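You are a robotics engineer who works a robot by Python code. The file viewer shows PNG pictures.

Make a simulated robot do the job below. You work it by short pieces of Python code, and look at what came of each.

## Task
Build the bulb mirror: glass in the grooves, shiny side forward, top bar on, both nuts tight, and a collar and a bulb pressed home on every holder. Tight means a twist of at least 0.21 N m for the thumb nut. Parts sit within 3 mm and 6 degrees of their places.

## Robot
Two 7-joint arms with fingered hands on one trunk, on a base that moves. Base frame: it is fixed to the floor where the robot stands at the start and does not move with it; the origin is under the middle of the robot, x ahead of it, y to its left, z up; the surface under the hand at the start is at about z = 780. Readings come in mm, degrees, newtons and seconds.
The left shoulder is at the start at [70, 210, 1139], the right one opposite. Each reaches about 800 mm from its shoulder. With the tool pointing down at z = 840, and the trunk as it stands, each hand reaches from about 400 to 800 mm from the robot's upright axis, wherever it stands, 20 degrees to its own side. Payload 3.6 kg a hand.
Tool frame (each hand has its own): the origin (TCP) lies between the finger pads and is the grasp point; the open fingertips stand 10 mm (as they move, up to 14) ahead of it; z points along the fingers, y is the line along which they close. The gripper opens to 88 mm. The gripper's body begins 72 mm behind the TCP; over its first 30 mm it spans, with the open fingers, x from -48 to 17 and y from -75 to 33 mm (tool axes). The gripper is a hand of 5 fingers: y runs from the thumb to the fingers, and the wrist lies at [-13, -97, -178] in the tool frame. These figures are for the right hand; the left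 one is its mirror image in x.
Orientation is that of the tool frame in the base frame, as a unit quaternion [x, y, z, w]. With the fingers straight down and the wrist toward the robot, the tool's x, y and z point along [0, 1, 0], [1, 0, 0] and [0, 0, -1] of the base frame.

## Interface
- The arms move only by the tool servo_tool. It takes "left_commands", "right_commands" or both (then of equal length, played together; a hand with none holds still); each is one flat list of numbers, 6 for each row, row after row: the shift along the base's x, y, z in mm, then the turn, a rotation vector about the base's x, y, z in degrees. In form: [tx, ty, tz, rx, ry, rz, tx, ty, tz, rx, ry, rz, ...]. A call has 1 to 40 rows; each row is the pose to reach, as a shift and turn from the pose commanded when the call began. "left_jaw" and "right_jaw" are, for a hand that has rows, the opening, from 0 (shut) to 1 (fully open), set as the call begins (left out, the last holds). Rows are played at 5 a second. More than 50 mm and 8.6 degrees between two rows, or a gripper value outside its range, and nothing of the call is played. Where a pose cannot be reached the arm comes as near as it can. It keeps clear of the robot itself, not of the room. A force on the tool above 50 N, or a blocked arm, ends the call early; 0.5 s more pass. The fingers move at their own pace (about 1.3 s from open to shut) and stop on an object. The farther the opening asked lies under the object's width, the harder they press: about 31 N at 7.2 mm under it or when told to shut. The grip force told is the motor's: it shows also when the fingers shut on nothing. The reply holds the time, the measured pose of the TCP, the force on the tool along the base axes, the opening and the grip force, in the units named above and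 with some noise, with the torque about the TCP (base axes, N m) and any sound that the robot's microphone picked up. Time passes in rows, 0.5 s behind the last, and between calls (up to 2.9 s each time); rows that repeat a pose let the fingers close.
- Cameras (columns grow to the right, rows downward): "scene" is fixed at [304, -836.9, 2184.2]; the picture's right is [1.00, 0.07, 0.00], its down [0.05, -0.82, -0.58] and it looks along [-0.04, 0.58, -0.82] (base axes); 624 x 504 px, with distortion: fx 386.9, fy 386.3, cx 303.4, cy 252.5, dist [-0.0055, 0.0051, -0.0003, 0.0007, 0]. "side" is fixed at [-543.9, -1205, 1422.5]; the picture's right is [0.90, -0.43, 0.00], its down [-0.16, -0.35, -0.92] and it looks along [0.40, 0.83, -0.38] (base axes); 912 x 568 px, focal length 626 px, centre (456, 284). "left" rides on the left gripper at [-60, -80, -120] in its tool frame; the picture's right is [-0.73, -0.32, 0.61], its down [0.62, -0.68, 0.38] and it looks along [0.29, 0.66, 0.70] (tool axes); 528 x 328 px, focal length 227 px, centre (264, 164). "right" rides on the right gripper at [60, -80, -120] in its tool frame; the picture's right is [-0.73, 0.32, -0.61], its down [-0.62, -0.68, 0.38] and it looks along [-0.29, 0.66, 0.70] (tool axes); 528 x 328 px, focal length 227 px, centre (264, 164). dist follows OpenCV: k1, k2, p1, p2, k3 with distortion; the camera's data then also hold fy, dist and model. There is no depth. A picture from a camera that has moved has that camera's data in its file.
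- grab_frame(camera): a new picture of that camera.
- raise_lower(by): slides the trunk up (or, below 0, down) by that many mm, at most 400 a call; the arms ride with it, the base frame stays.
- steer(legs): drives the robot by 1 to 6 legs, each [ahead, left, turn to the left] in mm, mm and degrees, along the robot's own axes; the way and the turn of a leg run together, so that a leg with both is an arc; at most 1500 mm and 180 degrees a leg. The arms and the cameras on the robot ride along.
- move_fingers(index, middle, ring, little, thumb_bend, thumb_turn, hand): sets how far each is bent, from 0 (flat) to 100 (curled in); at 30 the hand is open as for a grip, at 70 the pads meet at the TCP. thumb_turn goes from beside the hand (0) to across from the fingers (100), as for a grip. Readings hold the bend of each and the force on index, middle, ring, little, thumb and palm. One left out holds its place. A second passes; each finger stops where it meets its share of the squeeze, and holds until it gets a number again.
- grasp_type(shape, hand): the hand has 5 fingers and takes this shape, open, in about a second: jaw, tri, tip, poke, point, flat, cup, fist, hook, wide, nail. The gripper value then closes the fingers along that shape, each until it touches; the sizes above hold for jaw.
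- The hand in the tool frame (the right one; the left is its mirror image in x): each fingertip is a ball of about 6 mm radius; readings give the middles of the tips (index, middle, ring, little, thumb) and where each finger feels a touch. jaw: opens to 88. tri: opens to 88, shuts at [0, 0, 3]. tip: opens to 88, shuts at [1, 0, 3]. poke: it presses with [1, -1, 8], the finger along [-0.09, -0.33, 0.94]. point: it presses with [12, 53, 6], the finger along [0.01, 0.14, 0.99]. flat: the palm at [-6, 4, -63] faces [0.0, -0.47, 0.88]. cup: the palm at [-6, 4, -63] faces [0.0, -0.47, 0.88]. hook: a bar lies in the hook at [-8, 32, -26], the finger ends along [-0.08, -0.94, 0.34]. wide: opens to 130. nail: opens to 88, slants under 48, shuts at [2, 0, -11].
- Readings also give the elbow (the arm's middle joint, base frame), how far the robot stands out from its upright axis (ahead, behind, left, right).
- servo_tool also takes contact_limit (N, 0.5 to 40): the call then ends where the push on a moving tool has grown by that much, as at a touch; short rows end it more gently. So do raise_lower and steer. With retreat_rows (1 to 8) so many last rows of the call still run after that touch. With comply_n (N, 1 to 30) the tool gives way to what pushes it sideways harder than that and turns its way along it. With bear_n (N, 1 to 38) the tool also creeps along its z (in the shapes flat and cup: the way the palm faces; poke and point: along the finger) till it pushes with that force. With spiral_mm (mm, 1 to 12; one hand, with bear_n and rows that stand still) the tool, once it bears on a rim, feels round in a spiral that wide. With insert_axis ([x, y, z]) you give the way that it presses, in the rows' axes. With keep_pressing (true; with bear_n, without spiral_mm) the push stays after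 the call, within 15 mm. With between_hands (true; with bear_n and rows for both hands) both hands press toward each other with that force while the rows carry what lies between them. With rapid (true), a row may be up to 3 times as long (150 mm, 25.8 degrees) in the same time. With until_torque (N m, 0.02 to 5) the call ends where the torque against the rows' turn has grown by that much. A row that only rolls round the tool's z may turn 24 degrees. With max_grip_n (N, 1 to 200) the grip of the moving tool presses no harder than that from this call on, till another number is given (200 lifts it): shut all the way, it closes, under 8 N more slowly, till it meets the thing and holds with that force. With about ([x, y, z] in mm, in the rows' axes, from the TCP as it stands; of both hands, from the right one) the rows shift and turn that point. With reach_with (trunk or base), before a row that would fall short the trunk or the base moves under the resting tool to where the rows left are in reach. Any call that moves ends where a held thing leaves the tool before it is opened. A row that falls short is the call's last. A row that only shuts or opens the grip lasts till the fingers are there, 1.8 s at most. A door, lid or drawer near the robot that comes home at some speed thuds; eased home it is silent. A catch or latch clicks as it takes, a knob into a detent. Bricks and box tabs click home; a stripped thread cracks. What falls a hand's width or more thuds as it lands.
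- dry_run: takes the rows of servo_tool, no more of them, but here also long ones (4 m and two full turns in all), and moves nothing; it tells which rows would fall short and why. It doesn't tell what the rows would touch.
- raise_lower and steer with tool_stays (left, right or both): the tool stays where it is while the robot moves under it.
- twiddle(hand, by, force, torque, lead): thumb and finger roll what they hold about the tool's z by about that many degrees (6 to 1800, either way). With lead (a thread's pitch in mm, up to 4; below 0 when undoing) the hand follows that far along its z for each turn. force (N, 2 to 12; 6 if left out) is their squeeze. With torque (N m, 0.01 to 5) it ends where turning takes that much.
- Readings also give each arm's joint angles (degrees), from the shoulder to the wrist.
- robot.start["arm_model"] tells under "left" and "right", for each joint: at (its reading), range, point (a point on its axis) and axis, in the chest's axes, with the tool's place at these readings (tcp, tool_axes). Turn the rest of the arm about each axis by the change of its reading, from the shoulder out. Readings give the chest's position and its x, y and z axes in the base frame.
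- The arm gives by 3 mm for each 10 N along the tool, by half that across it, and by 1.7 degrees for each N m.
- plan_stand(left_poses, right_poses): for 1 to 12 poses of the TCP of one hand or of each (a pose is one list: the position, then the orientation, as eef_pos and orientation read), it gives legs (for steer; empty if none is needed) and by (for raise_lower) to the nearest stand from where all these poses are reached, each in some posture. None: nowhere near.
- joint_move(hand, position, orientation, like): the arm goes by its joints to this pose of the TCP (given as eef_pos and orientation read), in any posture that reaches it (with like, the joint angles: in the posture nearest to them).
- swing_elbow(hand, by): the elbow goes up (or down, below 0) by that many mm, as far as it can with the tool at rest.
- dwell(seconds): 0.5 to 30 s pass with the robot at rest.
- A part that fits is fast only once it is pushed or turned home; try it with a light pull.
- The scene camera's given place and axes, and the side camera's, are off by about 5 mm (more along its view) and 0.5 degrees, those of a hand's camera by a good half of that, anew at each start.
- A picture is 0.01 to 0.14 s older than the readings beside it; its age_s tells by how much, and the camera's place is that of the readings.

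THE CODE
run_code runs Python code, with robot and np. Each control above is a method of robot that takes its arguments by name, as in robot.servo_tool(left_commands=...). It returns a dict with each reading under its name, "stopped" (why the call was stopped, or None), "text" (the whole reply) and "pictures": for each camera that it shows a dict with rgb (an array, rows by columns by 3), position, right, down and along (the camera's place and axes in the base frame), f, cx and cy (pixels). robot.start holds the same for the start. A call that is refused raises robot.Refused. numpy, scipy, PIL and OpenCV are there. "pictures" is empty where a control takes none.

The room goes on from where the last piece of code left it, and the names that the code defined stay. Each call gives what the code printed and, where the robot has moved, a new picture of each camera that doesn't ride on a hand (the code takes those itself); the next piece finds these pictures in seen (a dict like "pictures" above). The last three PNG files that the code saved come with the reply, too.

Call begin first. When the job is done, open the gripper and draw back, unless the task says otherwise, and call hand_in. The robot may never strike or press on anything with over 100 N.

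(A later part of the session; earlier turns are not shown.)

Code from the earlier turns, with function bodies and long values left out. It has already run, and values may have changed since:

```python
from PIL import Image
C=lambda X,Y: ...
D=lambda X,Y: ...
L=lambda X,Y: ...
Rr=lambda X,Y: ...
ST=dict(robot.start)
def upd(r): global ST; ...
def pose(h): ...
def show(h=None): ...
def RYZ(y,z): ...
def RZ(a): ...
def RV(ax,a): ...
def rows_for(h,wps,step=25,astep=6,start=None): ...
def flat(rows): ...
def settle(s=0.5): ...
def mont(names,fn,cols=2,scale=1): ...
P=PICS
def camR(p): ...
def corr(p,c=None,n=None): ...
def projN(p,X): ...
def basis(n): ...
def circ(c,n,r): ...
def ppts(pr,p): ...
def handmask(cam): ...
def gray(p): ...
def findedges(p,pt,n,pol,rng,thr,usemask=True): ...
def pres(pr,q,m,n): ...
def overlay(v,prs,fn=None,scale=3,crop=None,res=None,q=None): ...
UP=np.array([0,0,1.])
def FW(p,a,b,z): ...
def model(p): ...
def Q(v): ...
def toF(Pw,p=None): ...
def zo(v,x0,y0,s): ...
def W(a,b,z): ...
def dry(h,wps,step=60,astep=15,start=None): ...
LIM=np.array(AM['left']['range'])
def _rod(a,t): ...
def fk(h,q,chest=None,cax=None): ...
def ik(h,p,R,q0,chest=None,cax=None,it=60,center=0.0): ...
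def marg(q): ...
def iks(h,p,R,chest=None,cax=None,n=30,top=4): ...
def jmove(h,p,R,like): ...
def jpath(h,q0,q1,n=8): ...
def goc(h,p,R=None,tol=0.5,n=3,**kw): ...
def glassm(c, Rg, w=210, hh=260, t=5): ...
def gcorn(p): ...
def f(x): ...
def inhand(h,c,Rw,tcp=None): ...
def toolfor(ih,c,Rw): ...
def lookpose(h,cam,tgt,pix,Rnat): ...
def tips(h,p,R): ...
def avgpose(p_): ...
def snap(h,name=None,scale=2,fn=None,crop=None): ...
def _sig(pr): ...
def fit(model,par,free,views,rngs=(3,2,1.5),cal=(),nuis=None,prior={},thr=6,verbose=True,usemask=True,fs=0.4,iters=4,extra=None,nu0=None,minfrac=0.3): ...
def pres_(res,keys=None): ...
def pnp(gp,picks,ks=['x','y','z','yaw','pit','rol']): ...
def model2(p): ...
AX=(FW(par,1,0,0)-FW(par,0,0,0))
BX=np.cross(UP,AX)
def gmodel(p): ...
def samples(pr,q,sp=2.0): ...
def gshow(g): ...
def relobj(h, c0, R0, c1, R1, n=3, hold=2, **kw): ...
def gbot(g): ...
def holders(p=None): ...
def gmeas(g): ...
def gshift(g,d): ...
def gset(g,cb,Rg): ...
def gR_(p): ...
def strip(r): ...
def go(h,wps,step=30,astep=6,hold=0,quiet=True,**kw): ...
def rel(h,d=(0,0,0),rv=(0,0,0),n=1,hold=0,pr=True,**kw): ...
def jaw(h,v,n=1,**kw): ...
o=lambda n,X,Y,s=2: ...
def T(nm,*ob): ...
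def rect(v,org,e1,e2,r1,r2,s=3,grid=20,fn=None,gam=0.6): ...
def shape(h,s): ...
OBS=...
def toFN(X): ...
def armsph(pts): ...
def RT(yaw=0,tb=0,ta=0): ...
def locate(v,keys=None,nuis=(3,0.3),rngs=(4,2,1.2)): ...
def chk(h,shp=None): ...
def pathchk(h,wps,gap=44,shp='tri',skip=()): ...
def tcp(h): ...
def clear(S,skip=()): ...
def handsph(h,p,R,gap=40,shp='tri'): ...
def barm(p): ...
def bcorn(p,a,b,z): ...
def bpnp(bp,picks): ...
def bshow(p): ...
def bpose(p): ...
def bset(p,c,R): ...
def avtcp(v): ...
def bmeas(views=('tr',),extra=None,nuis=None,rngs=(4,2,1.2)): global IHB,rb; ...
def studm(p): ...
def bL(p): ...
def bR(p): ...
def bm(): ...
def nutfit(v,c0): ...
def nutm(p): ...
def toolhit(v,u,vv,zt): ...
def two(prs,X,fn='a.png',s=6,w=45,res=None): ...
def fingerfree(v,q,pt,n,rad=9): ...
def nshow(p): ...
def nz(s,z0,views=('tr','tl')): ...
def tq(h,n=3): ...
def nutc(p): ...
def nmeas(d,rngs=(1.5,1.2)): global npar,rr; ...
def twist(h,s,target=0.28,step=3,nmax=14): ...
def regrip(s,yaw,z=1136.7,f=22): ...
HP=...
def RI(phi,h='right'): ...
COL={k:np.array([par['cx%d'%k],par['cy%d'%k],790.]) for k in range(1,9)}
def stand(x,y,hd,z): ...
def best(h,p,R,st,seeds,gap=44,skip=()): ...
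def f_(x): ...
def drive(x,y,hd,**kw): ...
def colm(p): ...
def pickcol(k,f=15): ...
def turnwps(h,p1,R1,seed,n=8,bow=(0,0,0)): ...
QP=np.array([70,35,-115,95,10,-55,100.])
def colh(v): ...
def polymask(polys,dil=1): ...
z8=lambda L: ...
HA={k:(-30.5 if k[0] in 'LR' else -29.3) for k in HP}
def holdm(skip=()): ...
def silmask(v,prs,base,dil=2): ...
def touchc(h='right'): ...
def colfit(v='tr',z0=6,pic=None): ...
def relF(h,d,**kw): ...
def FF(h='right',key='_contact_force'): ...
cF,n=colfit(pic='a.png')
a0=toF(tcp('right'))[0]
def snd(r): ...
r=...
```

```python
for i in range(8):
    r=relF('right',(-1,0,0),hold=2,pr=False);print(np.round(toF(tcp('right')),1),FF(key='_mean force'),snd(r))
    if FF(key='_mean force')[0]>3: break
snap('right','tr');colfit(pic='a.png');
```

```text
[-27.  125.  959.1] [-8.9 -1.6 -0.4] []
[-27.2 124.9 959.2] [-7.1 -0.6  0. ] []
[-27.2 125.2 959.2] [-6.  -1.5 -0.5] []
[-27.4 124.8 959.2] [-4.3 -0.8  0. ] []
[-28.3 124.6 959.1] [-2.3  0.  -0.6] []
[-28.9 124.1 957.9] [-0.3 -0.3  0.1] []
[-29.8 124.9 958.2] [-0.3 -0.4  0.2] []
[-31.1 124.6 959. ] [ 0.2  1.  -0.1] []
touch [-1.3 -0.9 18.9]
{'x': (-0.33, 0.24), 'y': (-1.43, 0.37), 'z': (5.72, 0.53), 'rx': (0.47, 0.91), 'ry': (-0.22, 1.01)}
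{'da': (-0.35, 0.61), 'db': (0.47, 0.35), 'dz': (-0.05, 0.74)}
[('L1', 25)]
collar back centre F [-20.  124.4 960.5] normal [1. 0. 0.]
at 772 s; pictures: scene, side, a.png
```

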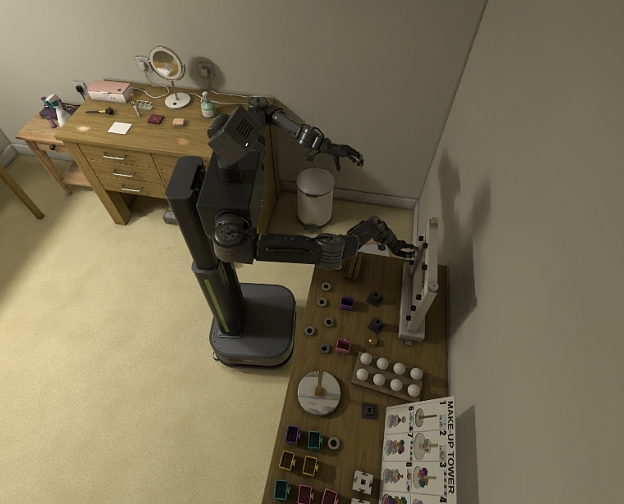

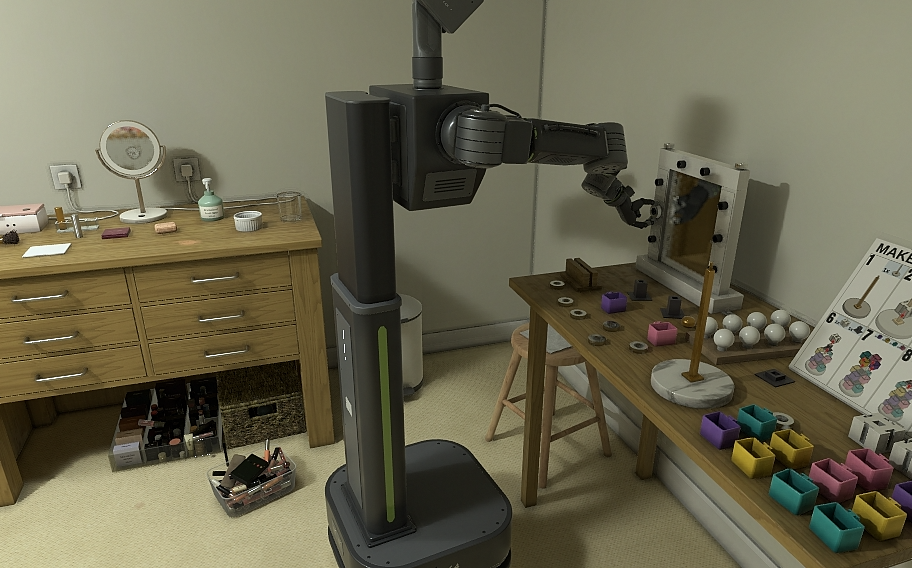

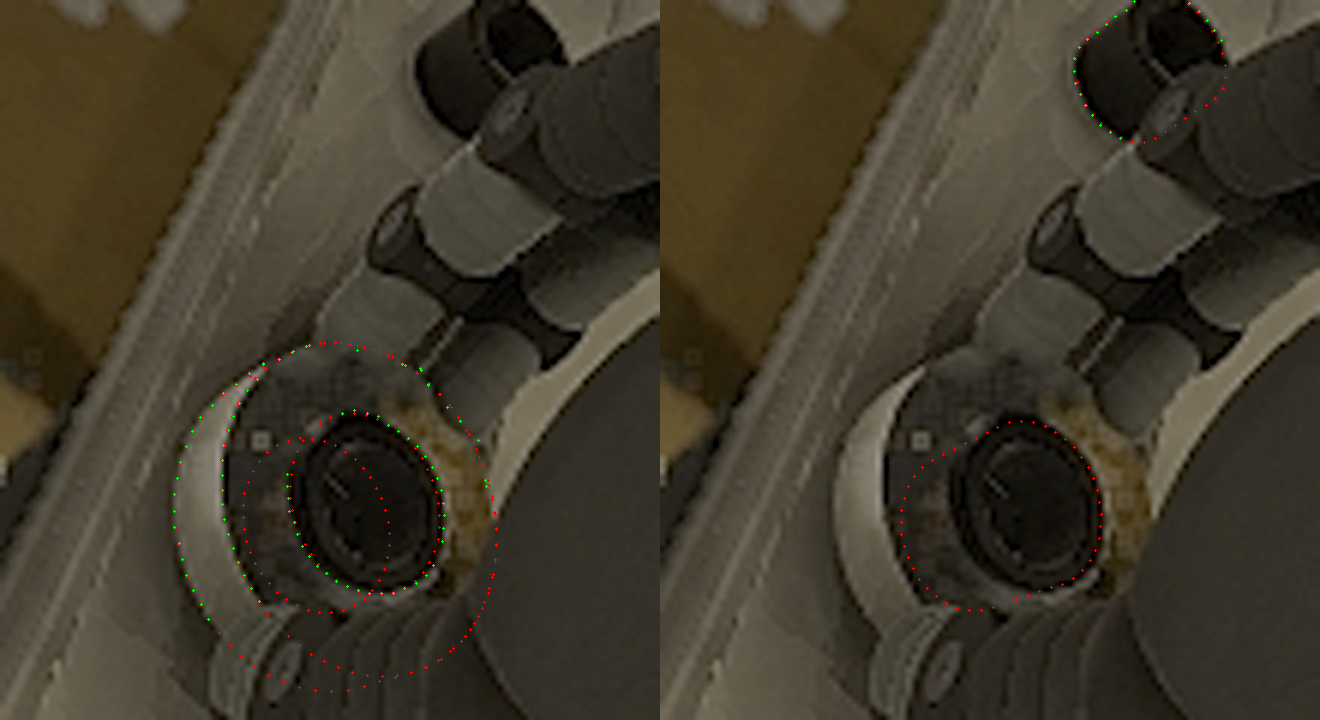

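```python
r=relF('right',(6,0,0),n=6,contact_limit=3)
r=relF('right',(1,0,-0.5),hold=1)
jaw('right',46/88,n=3)
relF('right',(-20,0,0),n=4,hold=1)
snap('right','tr',fn='a.png',scale=6,crop=(195,125,305,245))
jaw('right',19/88,n=4);print(toF(tcp('right')))
snap('right','tr2',fn='b.png',scale=6,crop=(195,125,305,245))
```

```text
pF [-27.7 124.2 957.6] F [-1.7, 2.2, -0.7] T [0.01, 0.01, 0.0] gap 27.4 ff [7.9, 8.7, 0.1, 0.0, 14.4, 0.0] | stopped in row 6 (right hand): the force on the tool changed by as muc []
pF [-27.5 124.2 957.7] F [-2.1, 1.9, -1.5] T [0.01, 0.04, 0.01] gap 27.4 ff [8.3, 8.9, 0.1, 0.1, 14.3, 0.1] |  []
jaw 0.5227272727272727 gap 45.1 grip 0.0 F [-1.93, 0.88, 0.39] T [-0.01, 0.06, 0.05] tips [[8.2, 29.0, 3.6], [-6.9, 29.3, 2.7], [-21.5, -4.6, -47.1], [-30.7, -6.2, -52.7], [-0.3, -31.1, 1.8]] ff [0.0, 2.0, 0.1, 0.0, 0.2, 0.0] touch [None, [-10.4, 28.3, 9.6], None, None, None] None []
pF [-46.4 124.  958.6] F [-0.3, 0.5, -0.2] T [-0.02, -0.01, 0.0] gap 46.9 ff [0.1, 0.0, 0.1, 0.1, 0.0, 0.0] |  []
jaw 0.2159090909090909 gap 19.3 grip 0.1 F [0.17, -0.04, 0.25] T [0.03, 0.03, -0.03] tips [[7.3, 15.2, 3.2], [-6.9, 14.7, 3.0], [-21.8, -6.3, -47.0], [-30.7, -6.2, -52.7], [-0.5, -15.9, 2.3]] ff [0.0, 0.0, 0.1, 0.1, 0.0, 0.1] touch None None []
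[-46.3 123.5 958.5]
at 780 s; pictures: scene, side, a.png, b.png
```

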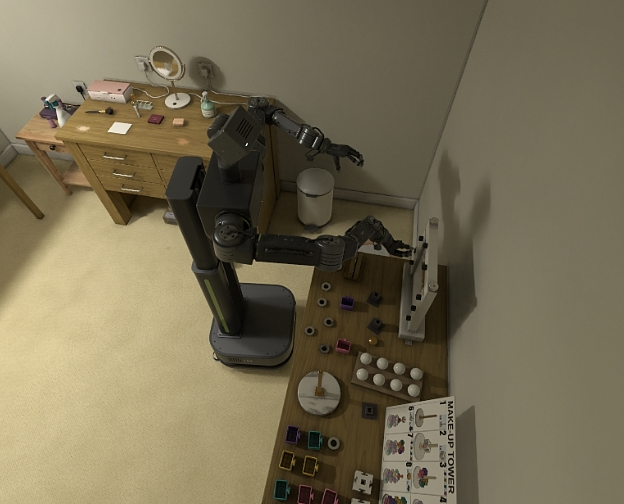

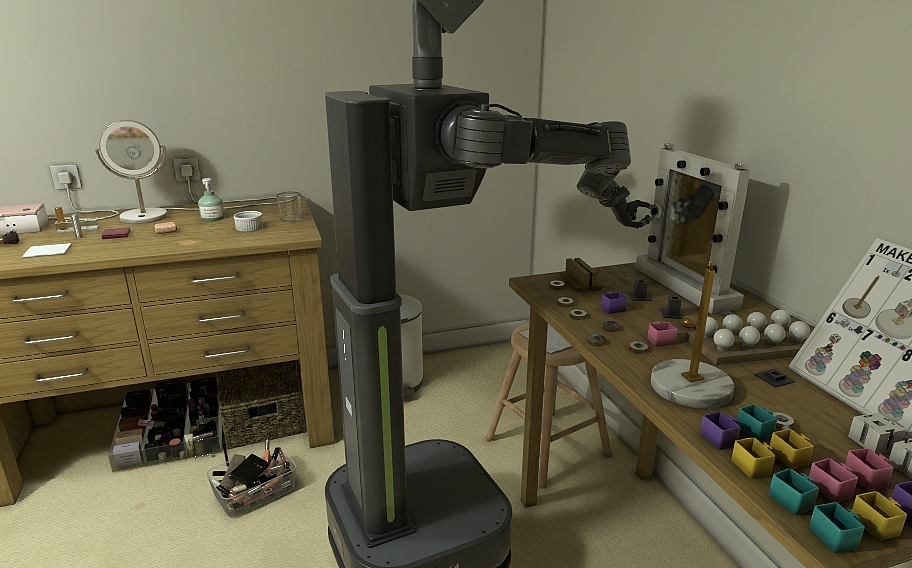

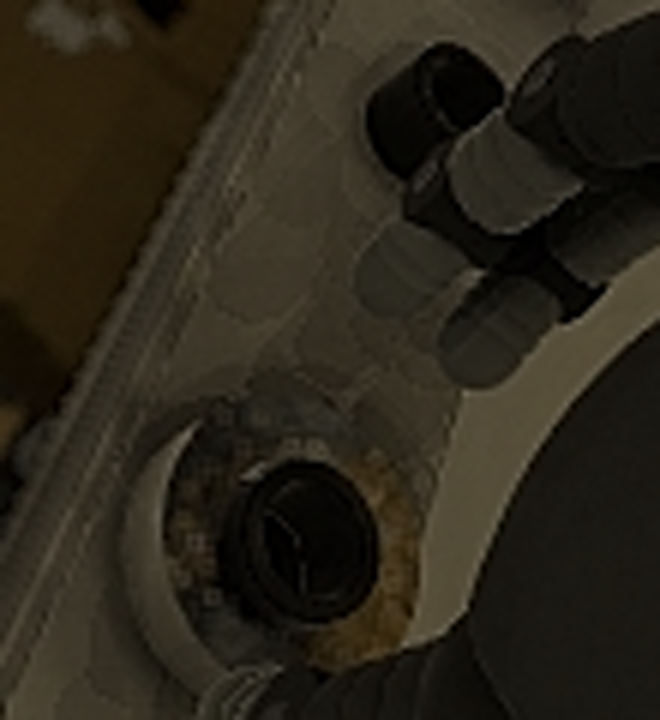

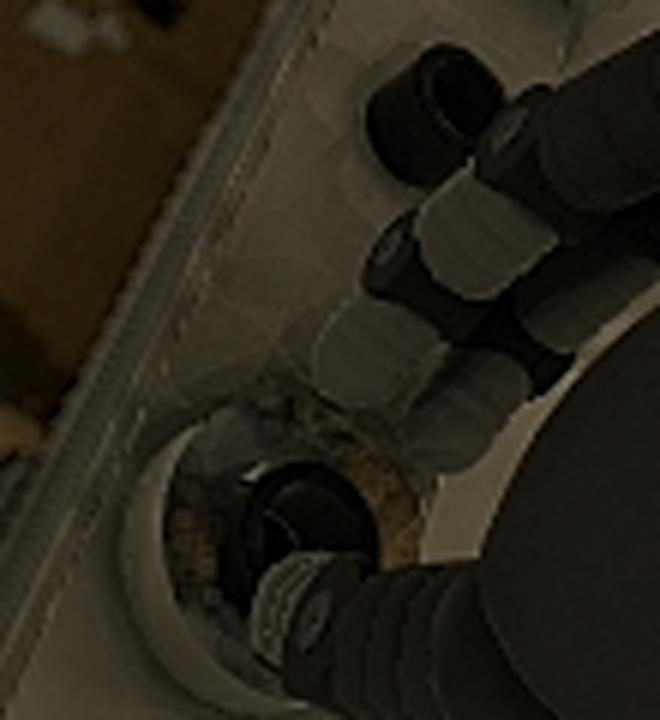

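```python
relF('right',(4,1.5,2),n=2,hold=1)
r=relF('right',(10,0,0),n=10,contact_limit=3);print(toF(tcp('right')),ST.get('right_touch'))
for i in range(8):
    r=relF('right',(1.5,0,0),hold=2,pr=False);print(np.round(toF(tcp('right')),1),FF(key='_mean force'),ST['right_finger forces'],snd(r))
    if FF(key='_mean force')[0]<-20: break
print(ST['right_fingertips'],ST.get('right_touch'))
snap('right','tr2',fn='b.png',scale=6,crop=(195,125,305,245))
relF('right',(-25,0,0),n=6,hold=1)
jaw('right',60/88,n=3)
snap('right','tr',fn='a.png',scale=6,crop=(175,145,285,265))
```

```text
pF [-41.7 124.5 960.4] F [-0.1, -0.1, -0.3] T [0.0, -0.04, -0.03] gap 19.4 ff [0.1, 0.1, 0.1, 0.0, 0.0, 0.1] |  []
pF [-37.  124.7 960.6] F [0.6, -0.3, -0.4] T [-0.01, 0.01, 0.01] gap 19.4 ff [1.0, 0.1, 0.1, 0.1, 0.0, 0.0] | stopped in row 9 (right hand): the force on the tool changed by as muc []
[-37.1 125.5 960. ] [[8.4, 16.2, 9.9], None, None, None, None]
[-37.2 125.3 959.8] [-2.9 -0.4  0.4] [3.4, 0.1, 0.1, 0.0, 0.1, 0.1] []
[-36.7 124.7 960.2] [-6.3 -0.8 -0.6] [5.2, 1.4, 0.1, 0.1, 0.0, 0.0] []
[-36.8 125.5 960.5] [-9.7 -0.1 -0.1] [7.0, 3.0, 0.0, 0.0, 0.0, 0.0] []
[-36.9 125.8 960.4] [-12.1  -1.7   0.3] [8.1, 4.0, 0.0, 0.1, 0.0, 0.0] []
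[-37.2 125.5 960.5] [-15.3  -0.6   1.2] [12.6, 2.6, 0.1, 0.0, 0.0, 0.0] []
[-37.5 126.  960.7] [-16.8  -0.4   0.8] [15.1, 3.6, 0.1, 0.0, 0.1, 0.1] []
[-36.4 126.9 960.5] [-21.   -1.6  -0.1] [8.7, 11.3, 0.0, 0.0, 1.3, 0.1] []
[[6.1, 15.9, 3.6], [-6.7, 15.8, 3.1], [-21.8, -6.3, -47.0], [-30.7, -6.2, -52.7], [-0.5, -15.9, 2.3]] [[7.9, 16.1, 8.5], [-9.6, 14.3, 8.6], None, None, [-0.7, -16.8, 9.9]]
pF [-51.3 125.9 961.6] F [0.2, -0.1, 0.2] T [-0.04, 0.02, -0.04] gap 18.9 ff [0.0, 0.1, 0.0, 0.1, 0.0, 0.1] |  []
jaw 0.6818181818181818 gap 60.7 grip 0.1 F [-0.02, 0.28, -0.23] T [-0.01, 0.0, 0.01] tips [[7.9, 36.2, 2.6], [-6.8, 36.6, 3.2], [-21.8, -6.3, -47.0], [-30.1, -7.3, -52.0], [0.5, -35.4, 2.1]] ff [0.0, 0.0, 0.0, 0.0, 0.0, 0.0] touch None None []
at 793 s; pictures: scene, side, b.png, a.png
```

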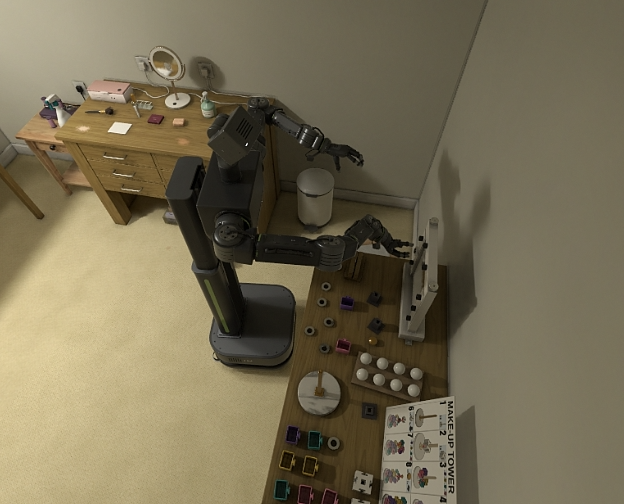

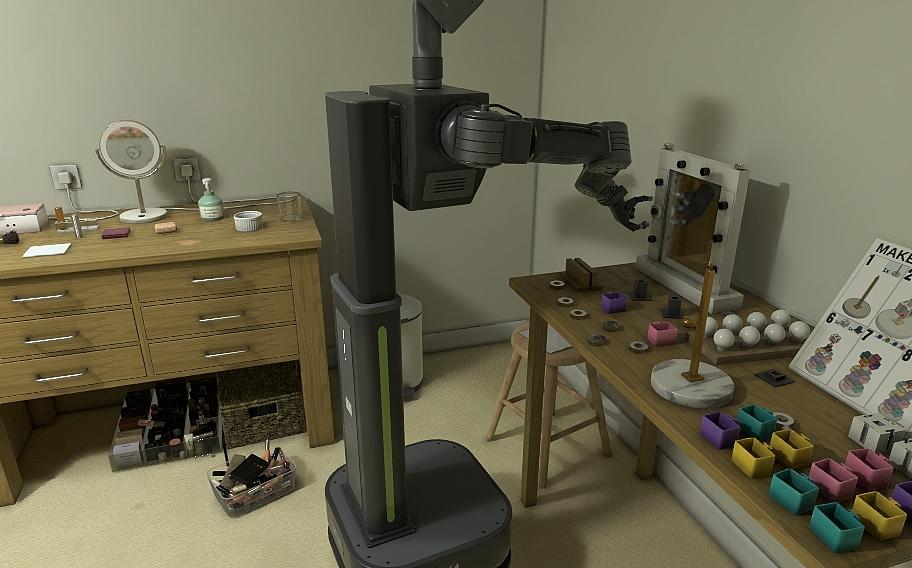

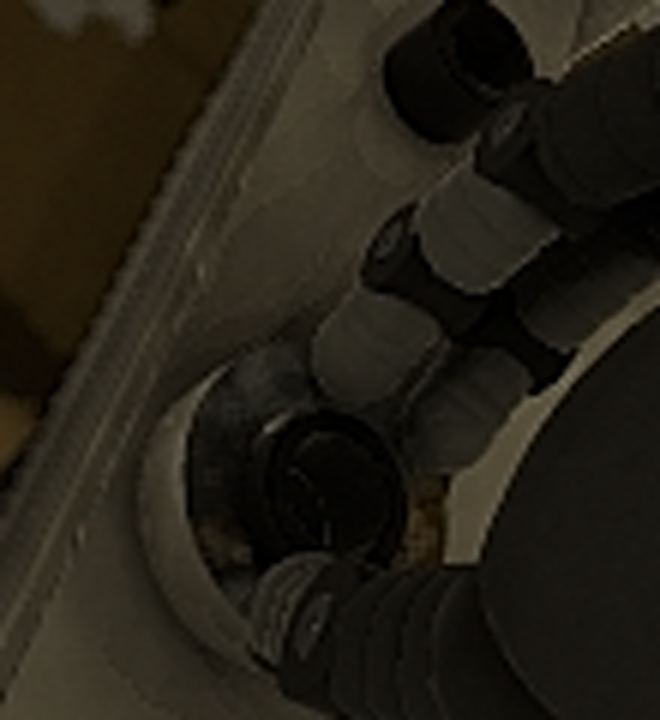

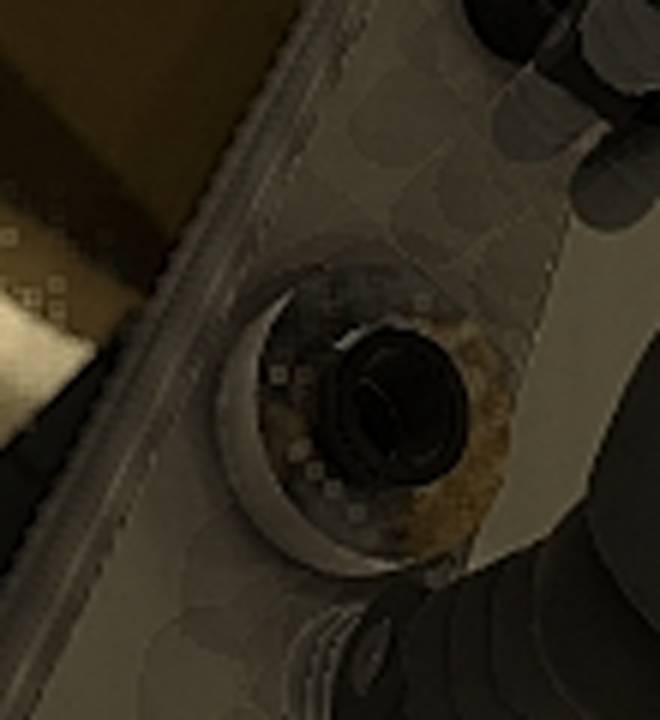

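```python
jaw('right',46/88,n=2)
p=toF(tcp('right'));relF('right',np.array([-29.5,125.3,959.2])-p,n=4,hold=1)
jaw('right',0,n=3,max_grip_n=8)
for i in range(4):
    r=relF('right',(-1,0,0),hold=2,pr=False);print(np.round(toF(tcp('right')),1),FF(key='_mean force'),snd(r))
    if FF(key='_mean force')[0]>3: break
snap('right','tr',fn='a.png',scale=6,crop=(195,125,305,245))
```

```text
jaw 0.5227272727272727 gap 45.6 grip 0.0 F [-0.16, 0.15, -0.05] T [0.01, 0.0, 0.03] tips [[7.1, 29.7, 4.1], [-6.4, 29.2, 3.3], [-21.0, -6.4, -46.0], [-30.1, -7.3, -52.0], [-0.3, -29.8, 3.3]] ff [0.0, 0.0, 0.0, 0.0, 0.0, 0.0] touch None None []
pF [-29.4 125.1 958.3] F [0.4, -0.3, 0.4] T [-0.01, 0.01, 0.01] gap 45.7 ff [0.0, 0.0, 0.0, 0.0, 0.1, 0.0] |  []
jaw 0 gap 32.2 grip 7.1 F [0.12, -0.14, 0.07] T [0.01, 0.03, 0.04] tips [[7.3, 19.9, 2.5], [-7.0, 21.4, 3.2], [-20.5, -6.1, -50.6], [-30.2, -6.4, -55.7], [-0.7, -23.6, 1.8]] ff [2.9, 3.4, 0.0, 0.1, 6.0, 0.0] touch [[4.7, 17.7, 3.6], [-6.1, 17.7, 4.2], None, None, [-0.1, -19.8, 2.2]] None []
[-29.5 124.4 959. ] [-0.1 -0.2 -0.2] []
[-30.7 124.3 958.6] [-0.1  0.2  0.4] []
[-31.5 124.  958.2] [-0.5  0.1  0.3] []
[-32.4 124.2 959.2] [ 0.2 -0.   0.2] []
at 800 s; pictures: scene, side, a.png
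```

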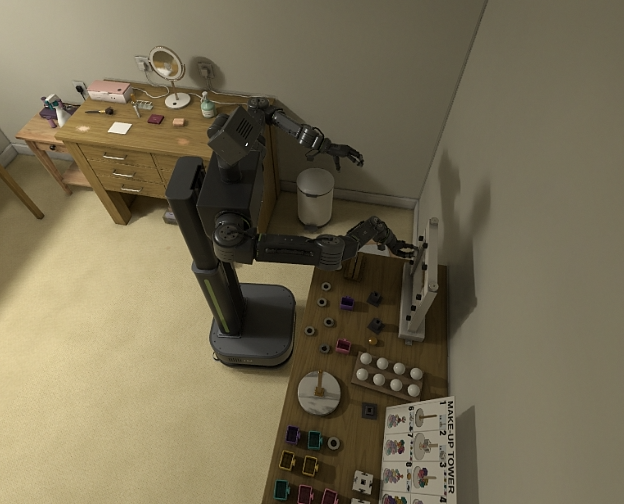

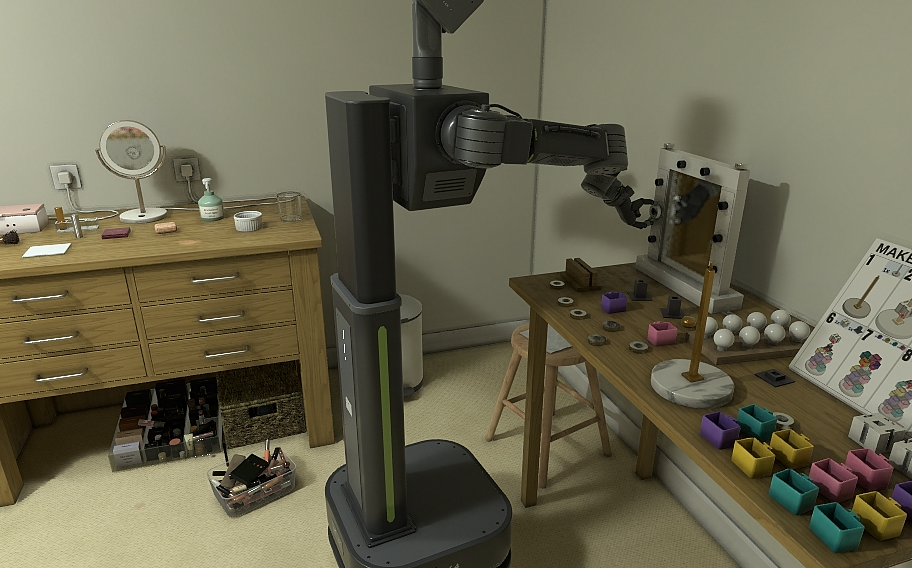

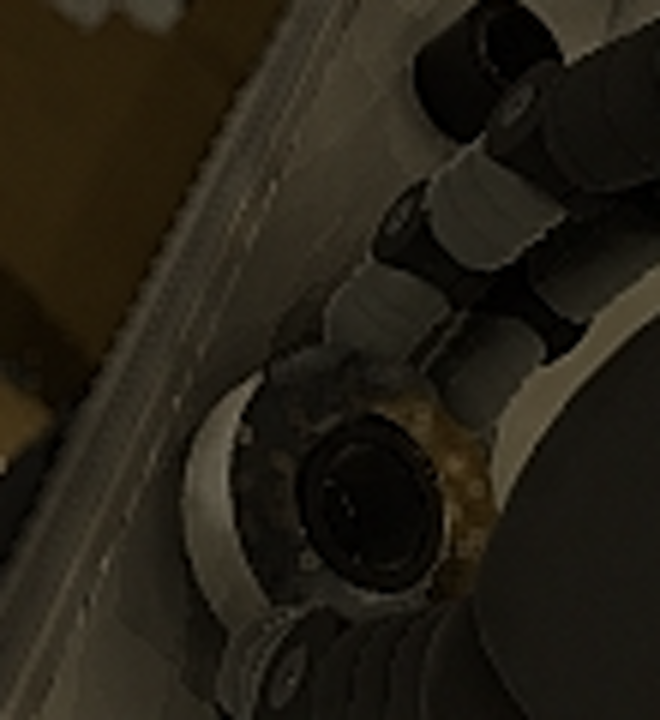

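```python
def oncol(hk):
    def m(p):
        d=AX*p['da']+BX*p['db']+UP*p['dz'];n=(RV(BX,p['tb'])*RV(UP,p['tz'])).apply(AX)
        c=W(HA[hk]+9+p['s'],HP[hk][0]+p['cb'],HP[hk][1]+p['cz'])+d
        return {'o':(('circ',c-5*n,n,19.1),0),'ob':(('cyl',c-5*n,c+5*n,19.1),0),'m':(('circ',W(HA[hk],*HP[hk])+d,AX,9.5),0),'hc':(('cyl',W(HA[hk]+3,*HP[hk])+d,W(HA[hk],*HP[hk])+d,9.5),-1)}
    return m
def release(hk,op=43):
    jaw('right',op/88,n=2)
    relF('right',(-16,0,0),n=4,hold=1,pr=False)
    jaw('right',19/88,n=2)
    p=toF(tcp('right'));relF('right',np.array([-42,HP[hk][0]+0.6,HP[hk][1]+0.3])-p,n=2,hold=1,pr=False)
    r=relF('right',(9,0,0),n=9,contact_limit=3,pr=False)
    r=relF('right',(2,0,0),n=2,hold=2,pr=False);print('seat',np.round(toF(tcp('right')),1),FF(key='_mean force'),ST['right_finger forces'],ST.get('right_touch'))
    relF('right',(-22,0,0),n=5,hold=1,pr=False)
    jaw('right',0.58,n=2)
r=relF('right',(7,0,0),n=7,contact_limit=3)
release('L2')
snap('right','tr',fn='a.png',scale=6,crop=(175,145,285,265))
```

```text
pF [-29.6 123.9 959.8] F [-1.8, 1.3, -0.2] T [-0.03, -0.01, -0.01] gap 30.2 ff [3.9, 4.5, 0.0, 0.0, 7.8, 0.0] | stopped in row 7 (right hand): the force on the tool changed by as muc []
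jaw 0.48863636363636365 gap 43.0 grip 0.1 F [-0.4, 0.25, -0.35] T [-0.02, 0.0, -0.01] tips [[8.0, 28.5, 3.6], [-6.9, 28.0, 2.7], [-21.0, -6.1, -46.6], [-31.0, -6.6, -52.0], [0.4, -27.1, 3.2]] ff [0.1, 0.1, 0.1, 0.0, 0.0, 0.0] touch None None []
jaw 0.2159090909090909 gap 19.8 grip 0.0 F [0.0, 0.05, -0.32] T [-0.01, -0.01, 0.0] tips [[6.7, 14.4, 2.9], [-7.0, 14.8, 2.8], [-21.4, -5.8, -45.7], [-29.9, -7.1, -52.4], [-0.1, -15.5, 1.8]] ff [0.1, 0.0, 0.1, 0.0, 0.0, 0.0] touch None None []
  !! stopped in row 9 (right hand): the force on the tool changed by as much as was asked; the commanded pose now lies on the row's line, as far along as the tool got []
seat [-37.4 126.9 960.7] [-5.6 -1.  -0.4] [5.2, 1.1, 0.0, 0.0, 0.1, 0.0] [[8.3, 16.3, 9.9], [-11.6, 14.7, 9.7], None, None, None]
jaw 0.58 gap 48.7 grip 0.0 F [0.02, 0.0, 0.07] T [-0.01, -0.05, 0.03] tips [[7.1, 31.3, 2.8], [-7.1, 31.7, 3.8], [-21.4, -5.8, -45.7], [-30.4, -6.8, -52.7], [-0.3, -31.6, 2.0]] ff [0.1, 0.0, 0.1, 0.0, 0.0, 0.0] touch None None []
at 814 s; pictures: scene, side, a.png
```

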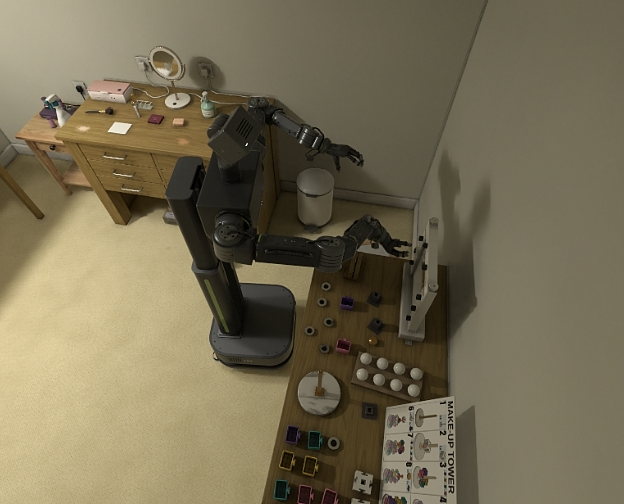

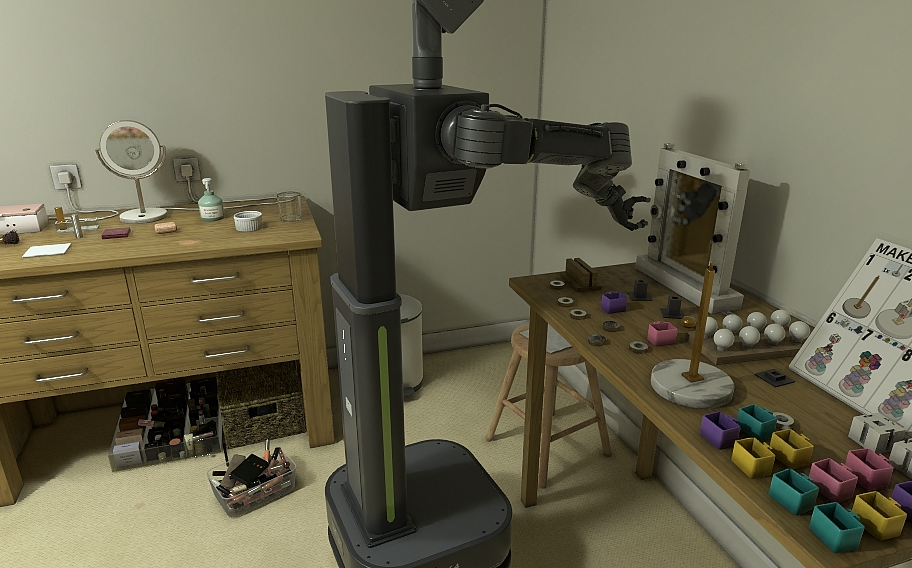

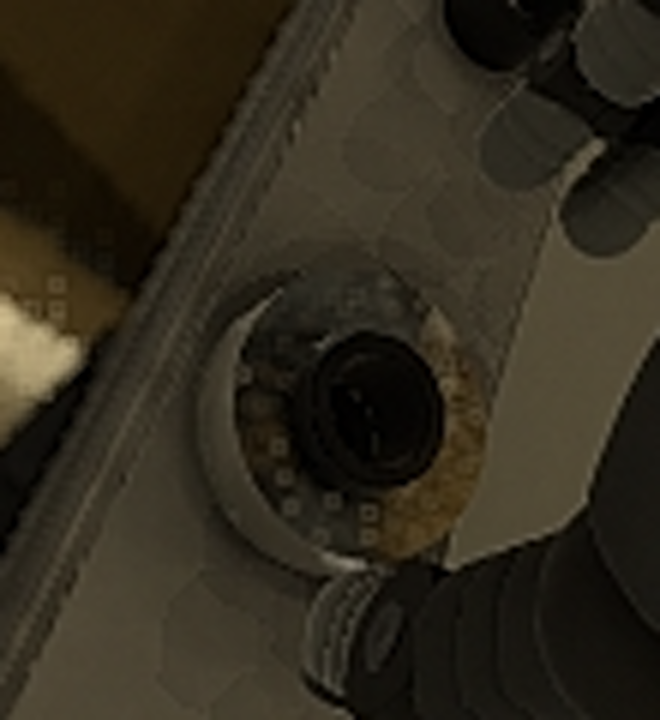

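```python
THUMBO=[(228,232),(238,238),(256,234),(274,225),(276,200),(290,175),(320,160),(310,150),(300,150),(280,175),(285,185),(275,185),(268,172),(255,176),(254,165),(262,150),(275,130),(300,105),(330,100),(390,133),(470,165),(528,148),(528,328),(410,328),(410,290),(375,272),(347,245),(300,275),(250,278),(226,258)]
MK_O=polymask([THUMBO])
def colcheck(hk,v='tr',pic=None):
    P[v]['mask']=MK_O;m=oncol(hk);p0=dict(da=0,db=0.7,dz=0,s=0,cb=0,cz=-0.8,tb=0,tz=0)
    r=fit(m,p0,list(p0),[v],rngs=(2.5,1.5,1),prior=dict(da=(0,0.8),db=(0.7,1),dz=(0,1),s=(0,3),cb=(0,0.4),cz=(-0.8,0.3),tb=(0,4),tz=(0,4)),thr=4,verbose=False,minfrac=0.15)
    pres_(r,['s','tb','tz','da','db','dz'])
    if pic:
        u=projN(Q(v),W(-25,*HP[hk]))[0].astype(int);cr=(u[0]-40,u[1]-40,u[0]+40,u[1]+40)
        Image.fromarray(np.hstack([overlay(v,m(r['par']),None,7,cr,res=r),overlay(v,{},None,7,cr)])).save(pic)
    return r
colcheck('L2',pic='a.png')
def topick(c,R,via=(-130,60,950),zup=900,dryrun=True):
    p,_=pose('right');pf=toF(p)
    go('right',(W(-100,pf[1],max(pf[2],925)),None),step=20,hold=1) if not dryrun else None
    wps=turnwps('right',W(*via),R,QP)
    return wps
go('right',(W(-100,125,960),None),step=20,hold=1)
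c=toF(COL[2]);wps=turnwps('right',W(-200,100,930),RT(15),QP)+[(W(c[0],c[1],880),None),(W(c[0],c[1],835),None)]
pathchk('right',wps,gap=51,skip=('col2',));dry('right',wps,step=45,astep=8.4);
```

```text
{'da': (-0.75, 0.54), 'db': (1.63, 0.28), 'dz': (-1.4, 0.31), 's': (0.39, 0.5), 'tb': (-0.0, 0.9), 'tz': (-0.45, 0.92)}
q1 [  93.   20. -116.   99.   47.  -59.   92.] 0.0
path hand (5, 'stand', 23, [-317.0, 109.0, 835.0]) arm (179, 'stand', 14) margin 6 q end [  81.   13. -124.  109.   28.  -71.  114.]
28 ['every row is in reach']
at 815 s; pictures: scene, side, a.png
```

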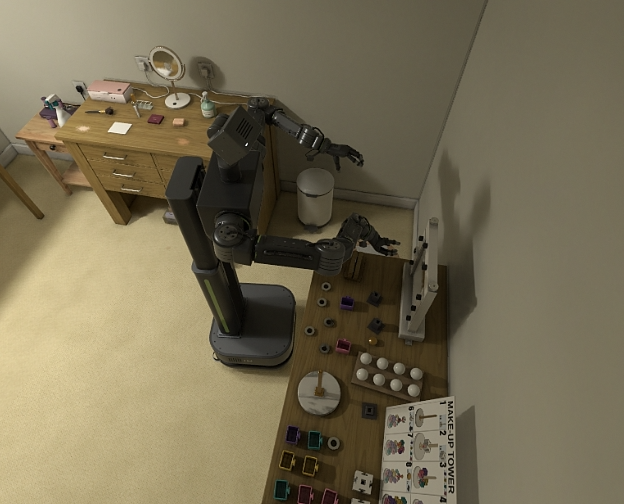

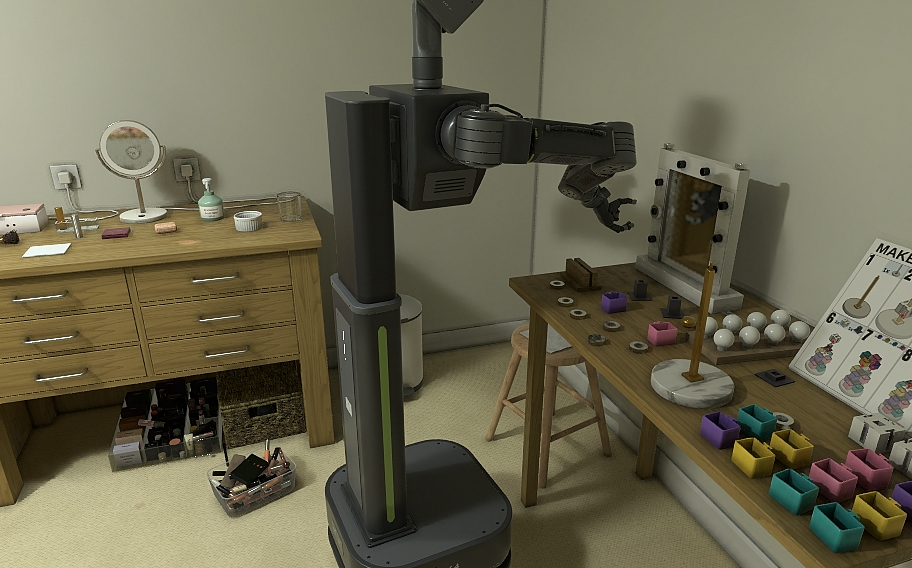

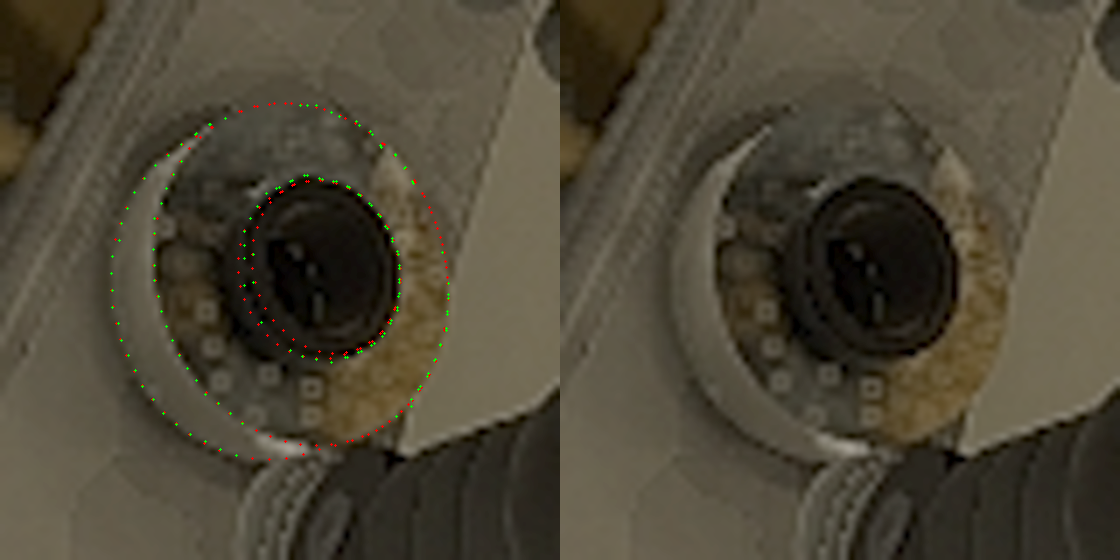

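```python
print(OBS['stand'],LIM.T)
for k in range(2,8):
    c=COL[k];print('collar',k)
    for yaw in(-45,-20,15,45,70,90):
        R=RT(yaw);p=np.array([c[0],c[1],790.])
        cl=clear(handsph('right',p,R,51),('table','col%d'%k))[0]
        o=[best('right',p+[0,0,dz],R,stand(-63.6,61.6,0.1,1230),[QP,[70,35,-115,95,10,-55,60]]) for dz in(0,80)]
        print('  ',yaw,cl,[(round(x[1]),x[2][0],x[2][1][0],x[3].tolist()) if x else None for x in o])
```

```text
([-275, 50, 780], [-205, 180, 826]) [[ -66.  -23. -147.    2. -164.  -81. -172.]
 [ 170.  147.  147.  144.  164.   81.  172.]]
collar 2
   -45 ('stand', (-8, 18)) [(2, 'stand', 135, [83.0, -12.0, -136.0, 82.0, 71.0, -79.0, 159.0]), (5, 'stand', 202, [100.0, -14.0, -136.0, 94.0, 83.0, -76.0, 161.0])]
   -20 ('stand', (-8, 18)) [(4, 'table', 137, [82.0, -5.0, -134.0, 93.0, 50.0, -77.0, 146.0]), (7, 'stand', 211, [99.0, -7.0, -134.0, 104.0, 62.0, -74.0, 149.0])]
   15 ('stand', (-8, 18)) [(11, 'table', 137, [70.0, 15.0, -119.0, 102.0, 21.0, -70.0, 108.0]), (12, 'stand', 208, [90.0, 11.0, -127.0, 113.0, 35.0, -69.0, 118.0])]
   45 ('stand', (-8, 21)) [(32, 'stand', 125, [63.0, 25.0, -109.0, 102.0, 20.0, -49.0, 71.0]), (27, 'rod', 158, [77.0, 27.0, -112.0, 113.0, 30.0, -54.0, 74.0])]
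   70 ('stand', (0, 25)) [(38, 'stand', 109, [65.0, 27.0, -109.0, 97.0, 41.0, -31.0, 32.0]), (35, 'rod', 143, [75.0, 31.0, -108.0, 109.0, 49.0, -38.0, 33.0])]
   90 ('stand', (1, 25)) [(4, 'stand', 100, [89.0, 11.0, -143.0, 90.0, 19.0, 1.0, 68.0]), (2, 'stand', 177, [104.0, 11.0, -145.0, 102.0, 31.0, 1.0, 64.0])]
collar 3
   -45 ('purple', (16, 18)) [(0, 'table', 138, [85.0, 4.0, -140.0, 106.0, 58.0, -81.0, 171.0]), (0, 'table', 217, [101.0, 3.0, -138.0, 118.0, 69.0, -80.0, 172.0])]
   -20 ('purple', (15, 21)) [(0, 'table', 140, [83.0, 11.0, -139.0, 113.0, 37.0, -81.0, 155.0]), (2, 'table', 219, [100.0, 9.0, -140.0, 125.0, 48.0, -79.0, 158.0])]
   15 ('stand', (31, 18)) [(10, 'rod', 103, [58.0, 39.0, -111.0, 119.0, 7.0, -71.0, 99.0]), (7, 'rod', 144, [83.0, 36.0, -125.0, 131.0, 19.0, -74.0, 110.0])]
   45 ('stand', (29, 21)) [(27, 'rod', 101, [59.0, 46.0, -109.0, 117.0, 11.0, -45.0, 68.0]), (15, 'rod', 116, [71.0, 50.0, -110.0, 129.0, 22.0, -51.0, 66.0])]
   70 ('col4', (20, 16)) [(33, 'rod', 104, [64.0, 47.0, -112.0, 111.0, 35.0, -26.0, 30.0]), (21, 'rod', 129, [78.0, 52.0, -115.0, 123.0, 45.0, -32.0, 29.0])]
   90 ('col4', (18, 16)) [(4, 'purple', 105, [88.0, 33.0, -143.0, 105.0, 53.0, -3.0, 16.0]), (27, 'rod', 131, [81.0, 50.0, -115.0, 117.0, 80.0, -28.0, -18.0])]
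collar 4
   -45 ('purple', (22, 18)) [None, None]
   -20 ('purple', (11, 18)) [None, None]
   15 ('purple', (10, 21)) [(18, 'rod', 119, [51.0, 55.0, -106.0, 124.0, 1.0, -63.0, 93.0]), (7, 'rod', 132, [65.0, 59.0, -108.0, 137.0, 12.0, -70.0, 90.0])]
   45 ('purple', (21, 21)) [(24, 'rod', 124, [57.0, 60.0, -109.0, 120.0, 9.0, -36.0, 64.0]), (12, 'rod', 144, [68.0, 67.0, -109.0, 132.0, 24.0, -42.0, 55.0])]
   70 ('col3', (15, 19)) [(30, 'rod', 111, [67.0, 59.0, -117.0, 114.0, 43.0, -19.0, 17.0]), (19, 'rod', 134, [75.0, 67.0, -113.0, 125.0, 57.0, -28.0, 7.0])]
   90 ('col3', (15, 22)) [(1, 'pink', 119, [90.0, 45.0, -146.0, 107.0, -30.0, 5.0, 90.0]), None]
collar 5
   -45 ('pink', (15, 21)) [None, None]
   -20 ('pink', (30, 21)) [(6, 'rod', 116, [61.0, 56.0, -113.0, 119.0, 12.0, -75.0, 120.0]), (2, 'rod', 143, [83.0, 59.0, -125.0, 131.0, 22.0, -79.0, 121.0])]
   15 ('pink', (29, 25)) [(26, 'col6', 127, [51.0, 67.0, -101.0, 118.0, 6.0, -46.0, 85.0]), (14, 'rod', 146, [63.0, 74.0, -102.0, 130.0, 19.0, -52.0, 77.0])]
   45 ('purple', (10, 18)) [(33, 'rod', 103, [64.0, 68.0, -114.0, 111.0, 23.0, -19.0, 49.0]), (21, 'rod', 120, [72.0, 77.0, -108.0, 123.0, 45.0, -28.0, 30.0])]
   70 ('purple', (6, 21)) [(4, 'rod', 77, [88.0, 59.0, -143.0, 103.0, -34.0, 5.0, 99.0]), None]
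   90 ('purple', (15, 21)) [(32, 'rod', 63, [70.0, 63.0, -115.0, 96.0, -56.0, 30.0, 98.0]), (34, 'rod', 81, [80.0, 71.0, -113.0, 107.0, -64.0, 38.0, 112.0])]
collar 6
   -45 ('col7', (27, 19)) [None, None]
   -20 ('col7', (28, 22)) [(7, 'table', 148, [38.0, 70.0, -97.0, 128.0, -1.0, -74.0, 116.0]), (2, 'rod', 182, [60.0, 78.0, -109.0, 142.0, 9.0, -79.0, 113.0])]
   15 ('col5', (23, 19)) [(19, 'table', 146, [43.0, 79.0, -102.0, 125.0, -9.0, -42.0, 92.0]), (6, 'rod', 181, [54.0, 89.0, -103.0, 138.0, 7.0, -45.0, 80.0])]
   45 ('col5', (22, 22)) [(26, 'rod', 134, [51.0, 82.0, -107.0, 118.0, 9.0, -15.0, 53.0]), (13, 'rod', 138, [61.0, 92.0, -105.0, 131.0, 42.0, -22.0, 23.0])]
   70 ('col5', (27, 22)) [(28, 'rod', 96, [66.0, 79.0, -119.0, 111.0, -73.0, 13.0, 121.0]), (21, 'rod', 98, [82.0, 90.0, -122.0, 123.0, -83.0, 26.0, 134.0])]
   90 ('col5', (37, 23)) [(37, 'rod', 72, [62.0, 76.0, -110.0, 105.0, -59.0, 29.0, 93.0]), (27, 'rod', 76, [76.0, 85.0, -113.0, 117.0, -67.0, 39.0, 105.0])]
collar 7
   -45 ('pink', (5, 19)) [(6, 'rod', 115, [63.0, 66.0, -114.0, 115.0, 20.0, -75.0, 131.0]), (0, 'rod', 137, [82.0, 73.0, -122.0, 127.0, 28.0, -81.0, 126.0])]
   -20 ('pink', (-8, 18)) [(23, 'rod', 123, [52.0, 74.0, -104.0, 116.0, 8.0, -58.0, 111.0]), (15, 'rod', 138, [59.0, 83.0, -99.0, 129.0, 19.0, -63.0, 100.0])]
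   15 ('pink', (-8, 18)) [(33, 'rod', 97, [51.0, 80.0, -102.0, 111.0, 5.0, -27.0, 82.0]), (21, 'rod', 99, [63.0, 90.0, -102.0, 123.0, 27.0, -31.0, 61.0])]
   45 ('pink', (-8, 21)) [(3, 'rod', 47, [89.0, 75.0, -144.0, 102.0, -9.0, 1.0, 81.0]), (30, 'rod', 49, [73.0, 90.0, -110.0, 114.0, 88.0, -21.0, -21.0])]
   70 ('pink', (3, 25)) [(36, 'rod', 9, [64.0, 76.0, -111.0, 93.0, -43.0, 27.0, 91.0]), (34, 'rod', 11, [79.0, 85.0, -113.0, 104.0, -58.0, 35.0, 109.0])]
   90 ('rod', (-4, 2)) [(37, 'rod', -5, [65.0, 71.0, -110.0, 85.0, -43.0, 43.0, 76.0]), (32, 'rod', 1, [78.0, 80.0, -110.0, 97.0, -52.0, 49.0, 89.0])]
at 815 s; pictures: none, as the robot has not moved
```

```python
QP2=np.array([70,30,-110,100,40,-35,35.])
c=toF(COL[2]);wps=turnwps('right',W(-220,100,940),RT(72),QP2)+[(W(c[0],c[1],890),None)]
if pathchk('right',wps,gap=51)>20:
    go('right',wps,step=30,astep=6,hold=1);chk('right')
snap('right','tr',fn='a.png')
rect('tr',W(0,0,790),AX,-BX,(-400,-180),(-220,-20),s=4,fn='b.png');
```

```text
q1 [  87.   30. -106.   94.   85.  -35.    1.] 0.0
path hand (60, 'stand', 23, [-317.0, 109.0, 890.0]) arm (125, 'rod', 7) margin 15 q end [ 70.  33. -97. 111.  53. -44.  23.]
right pF [-317.4  111.6  890.3] q [ 55.  33. -80. 111.  52. -55.  13.] elbF [-397. -270. 1078.] arm [('rod', (115, 7)), ('stand', (203, 14))] hand [('stand', (60, 23)), ('col2', (92, 17)), ('table', (100, 23))]
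at 822 s; pictures: scene, side, a.png, b.png
```

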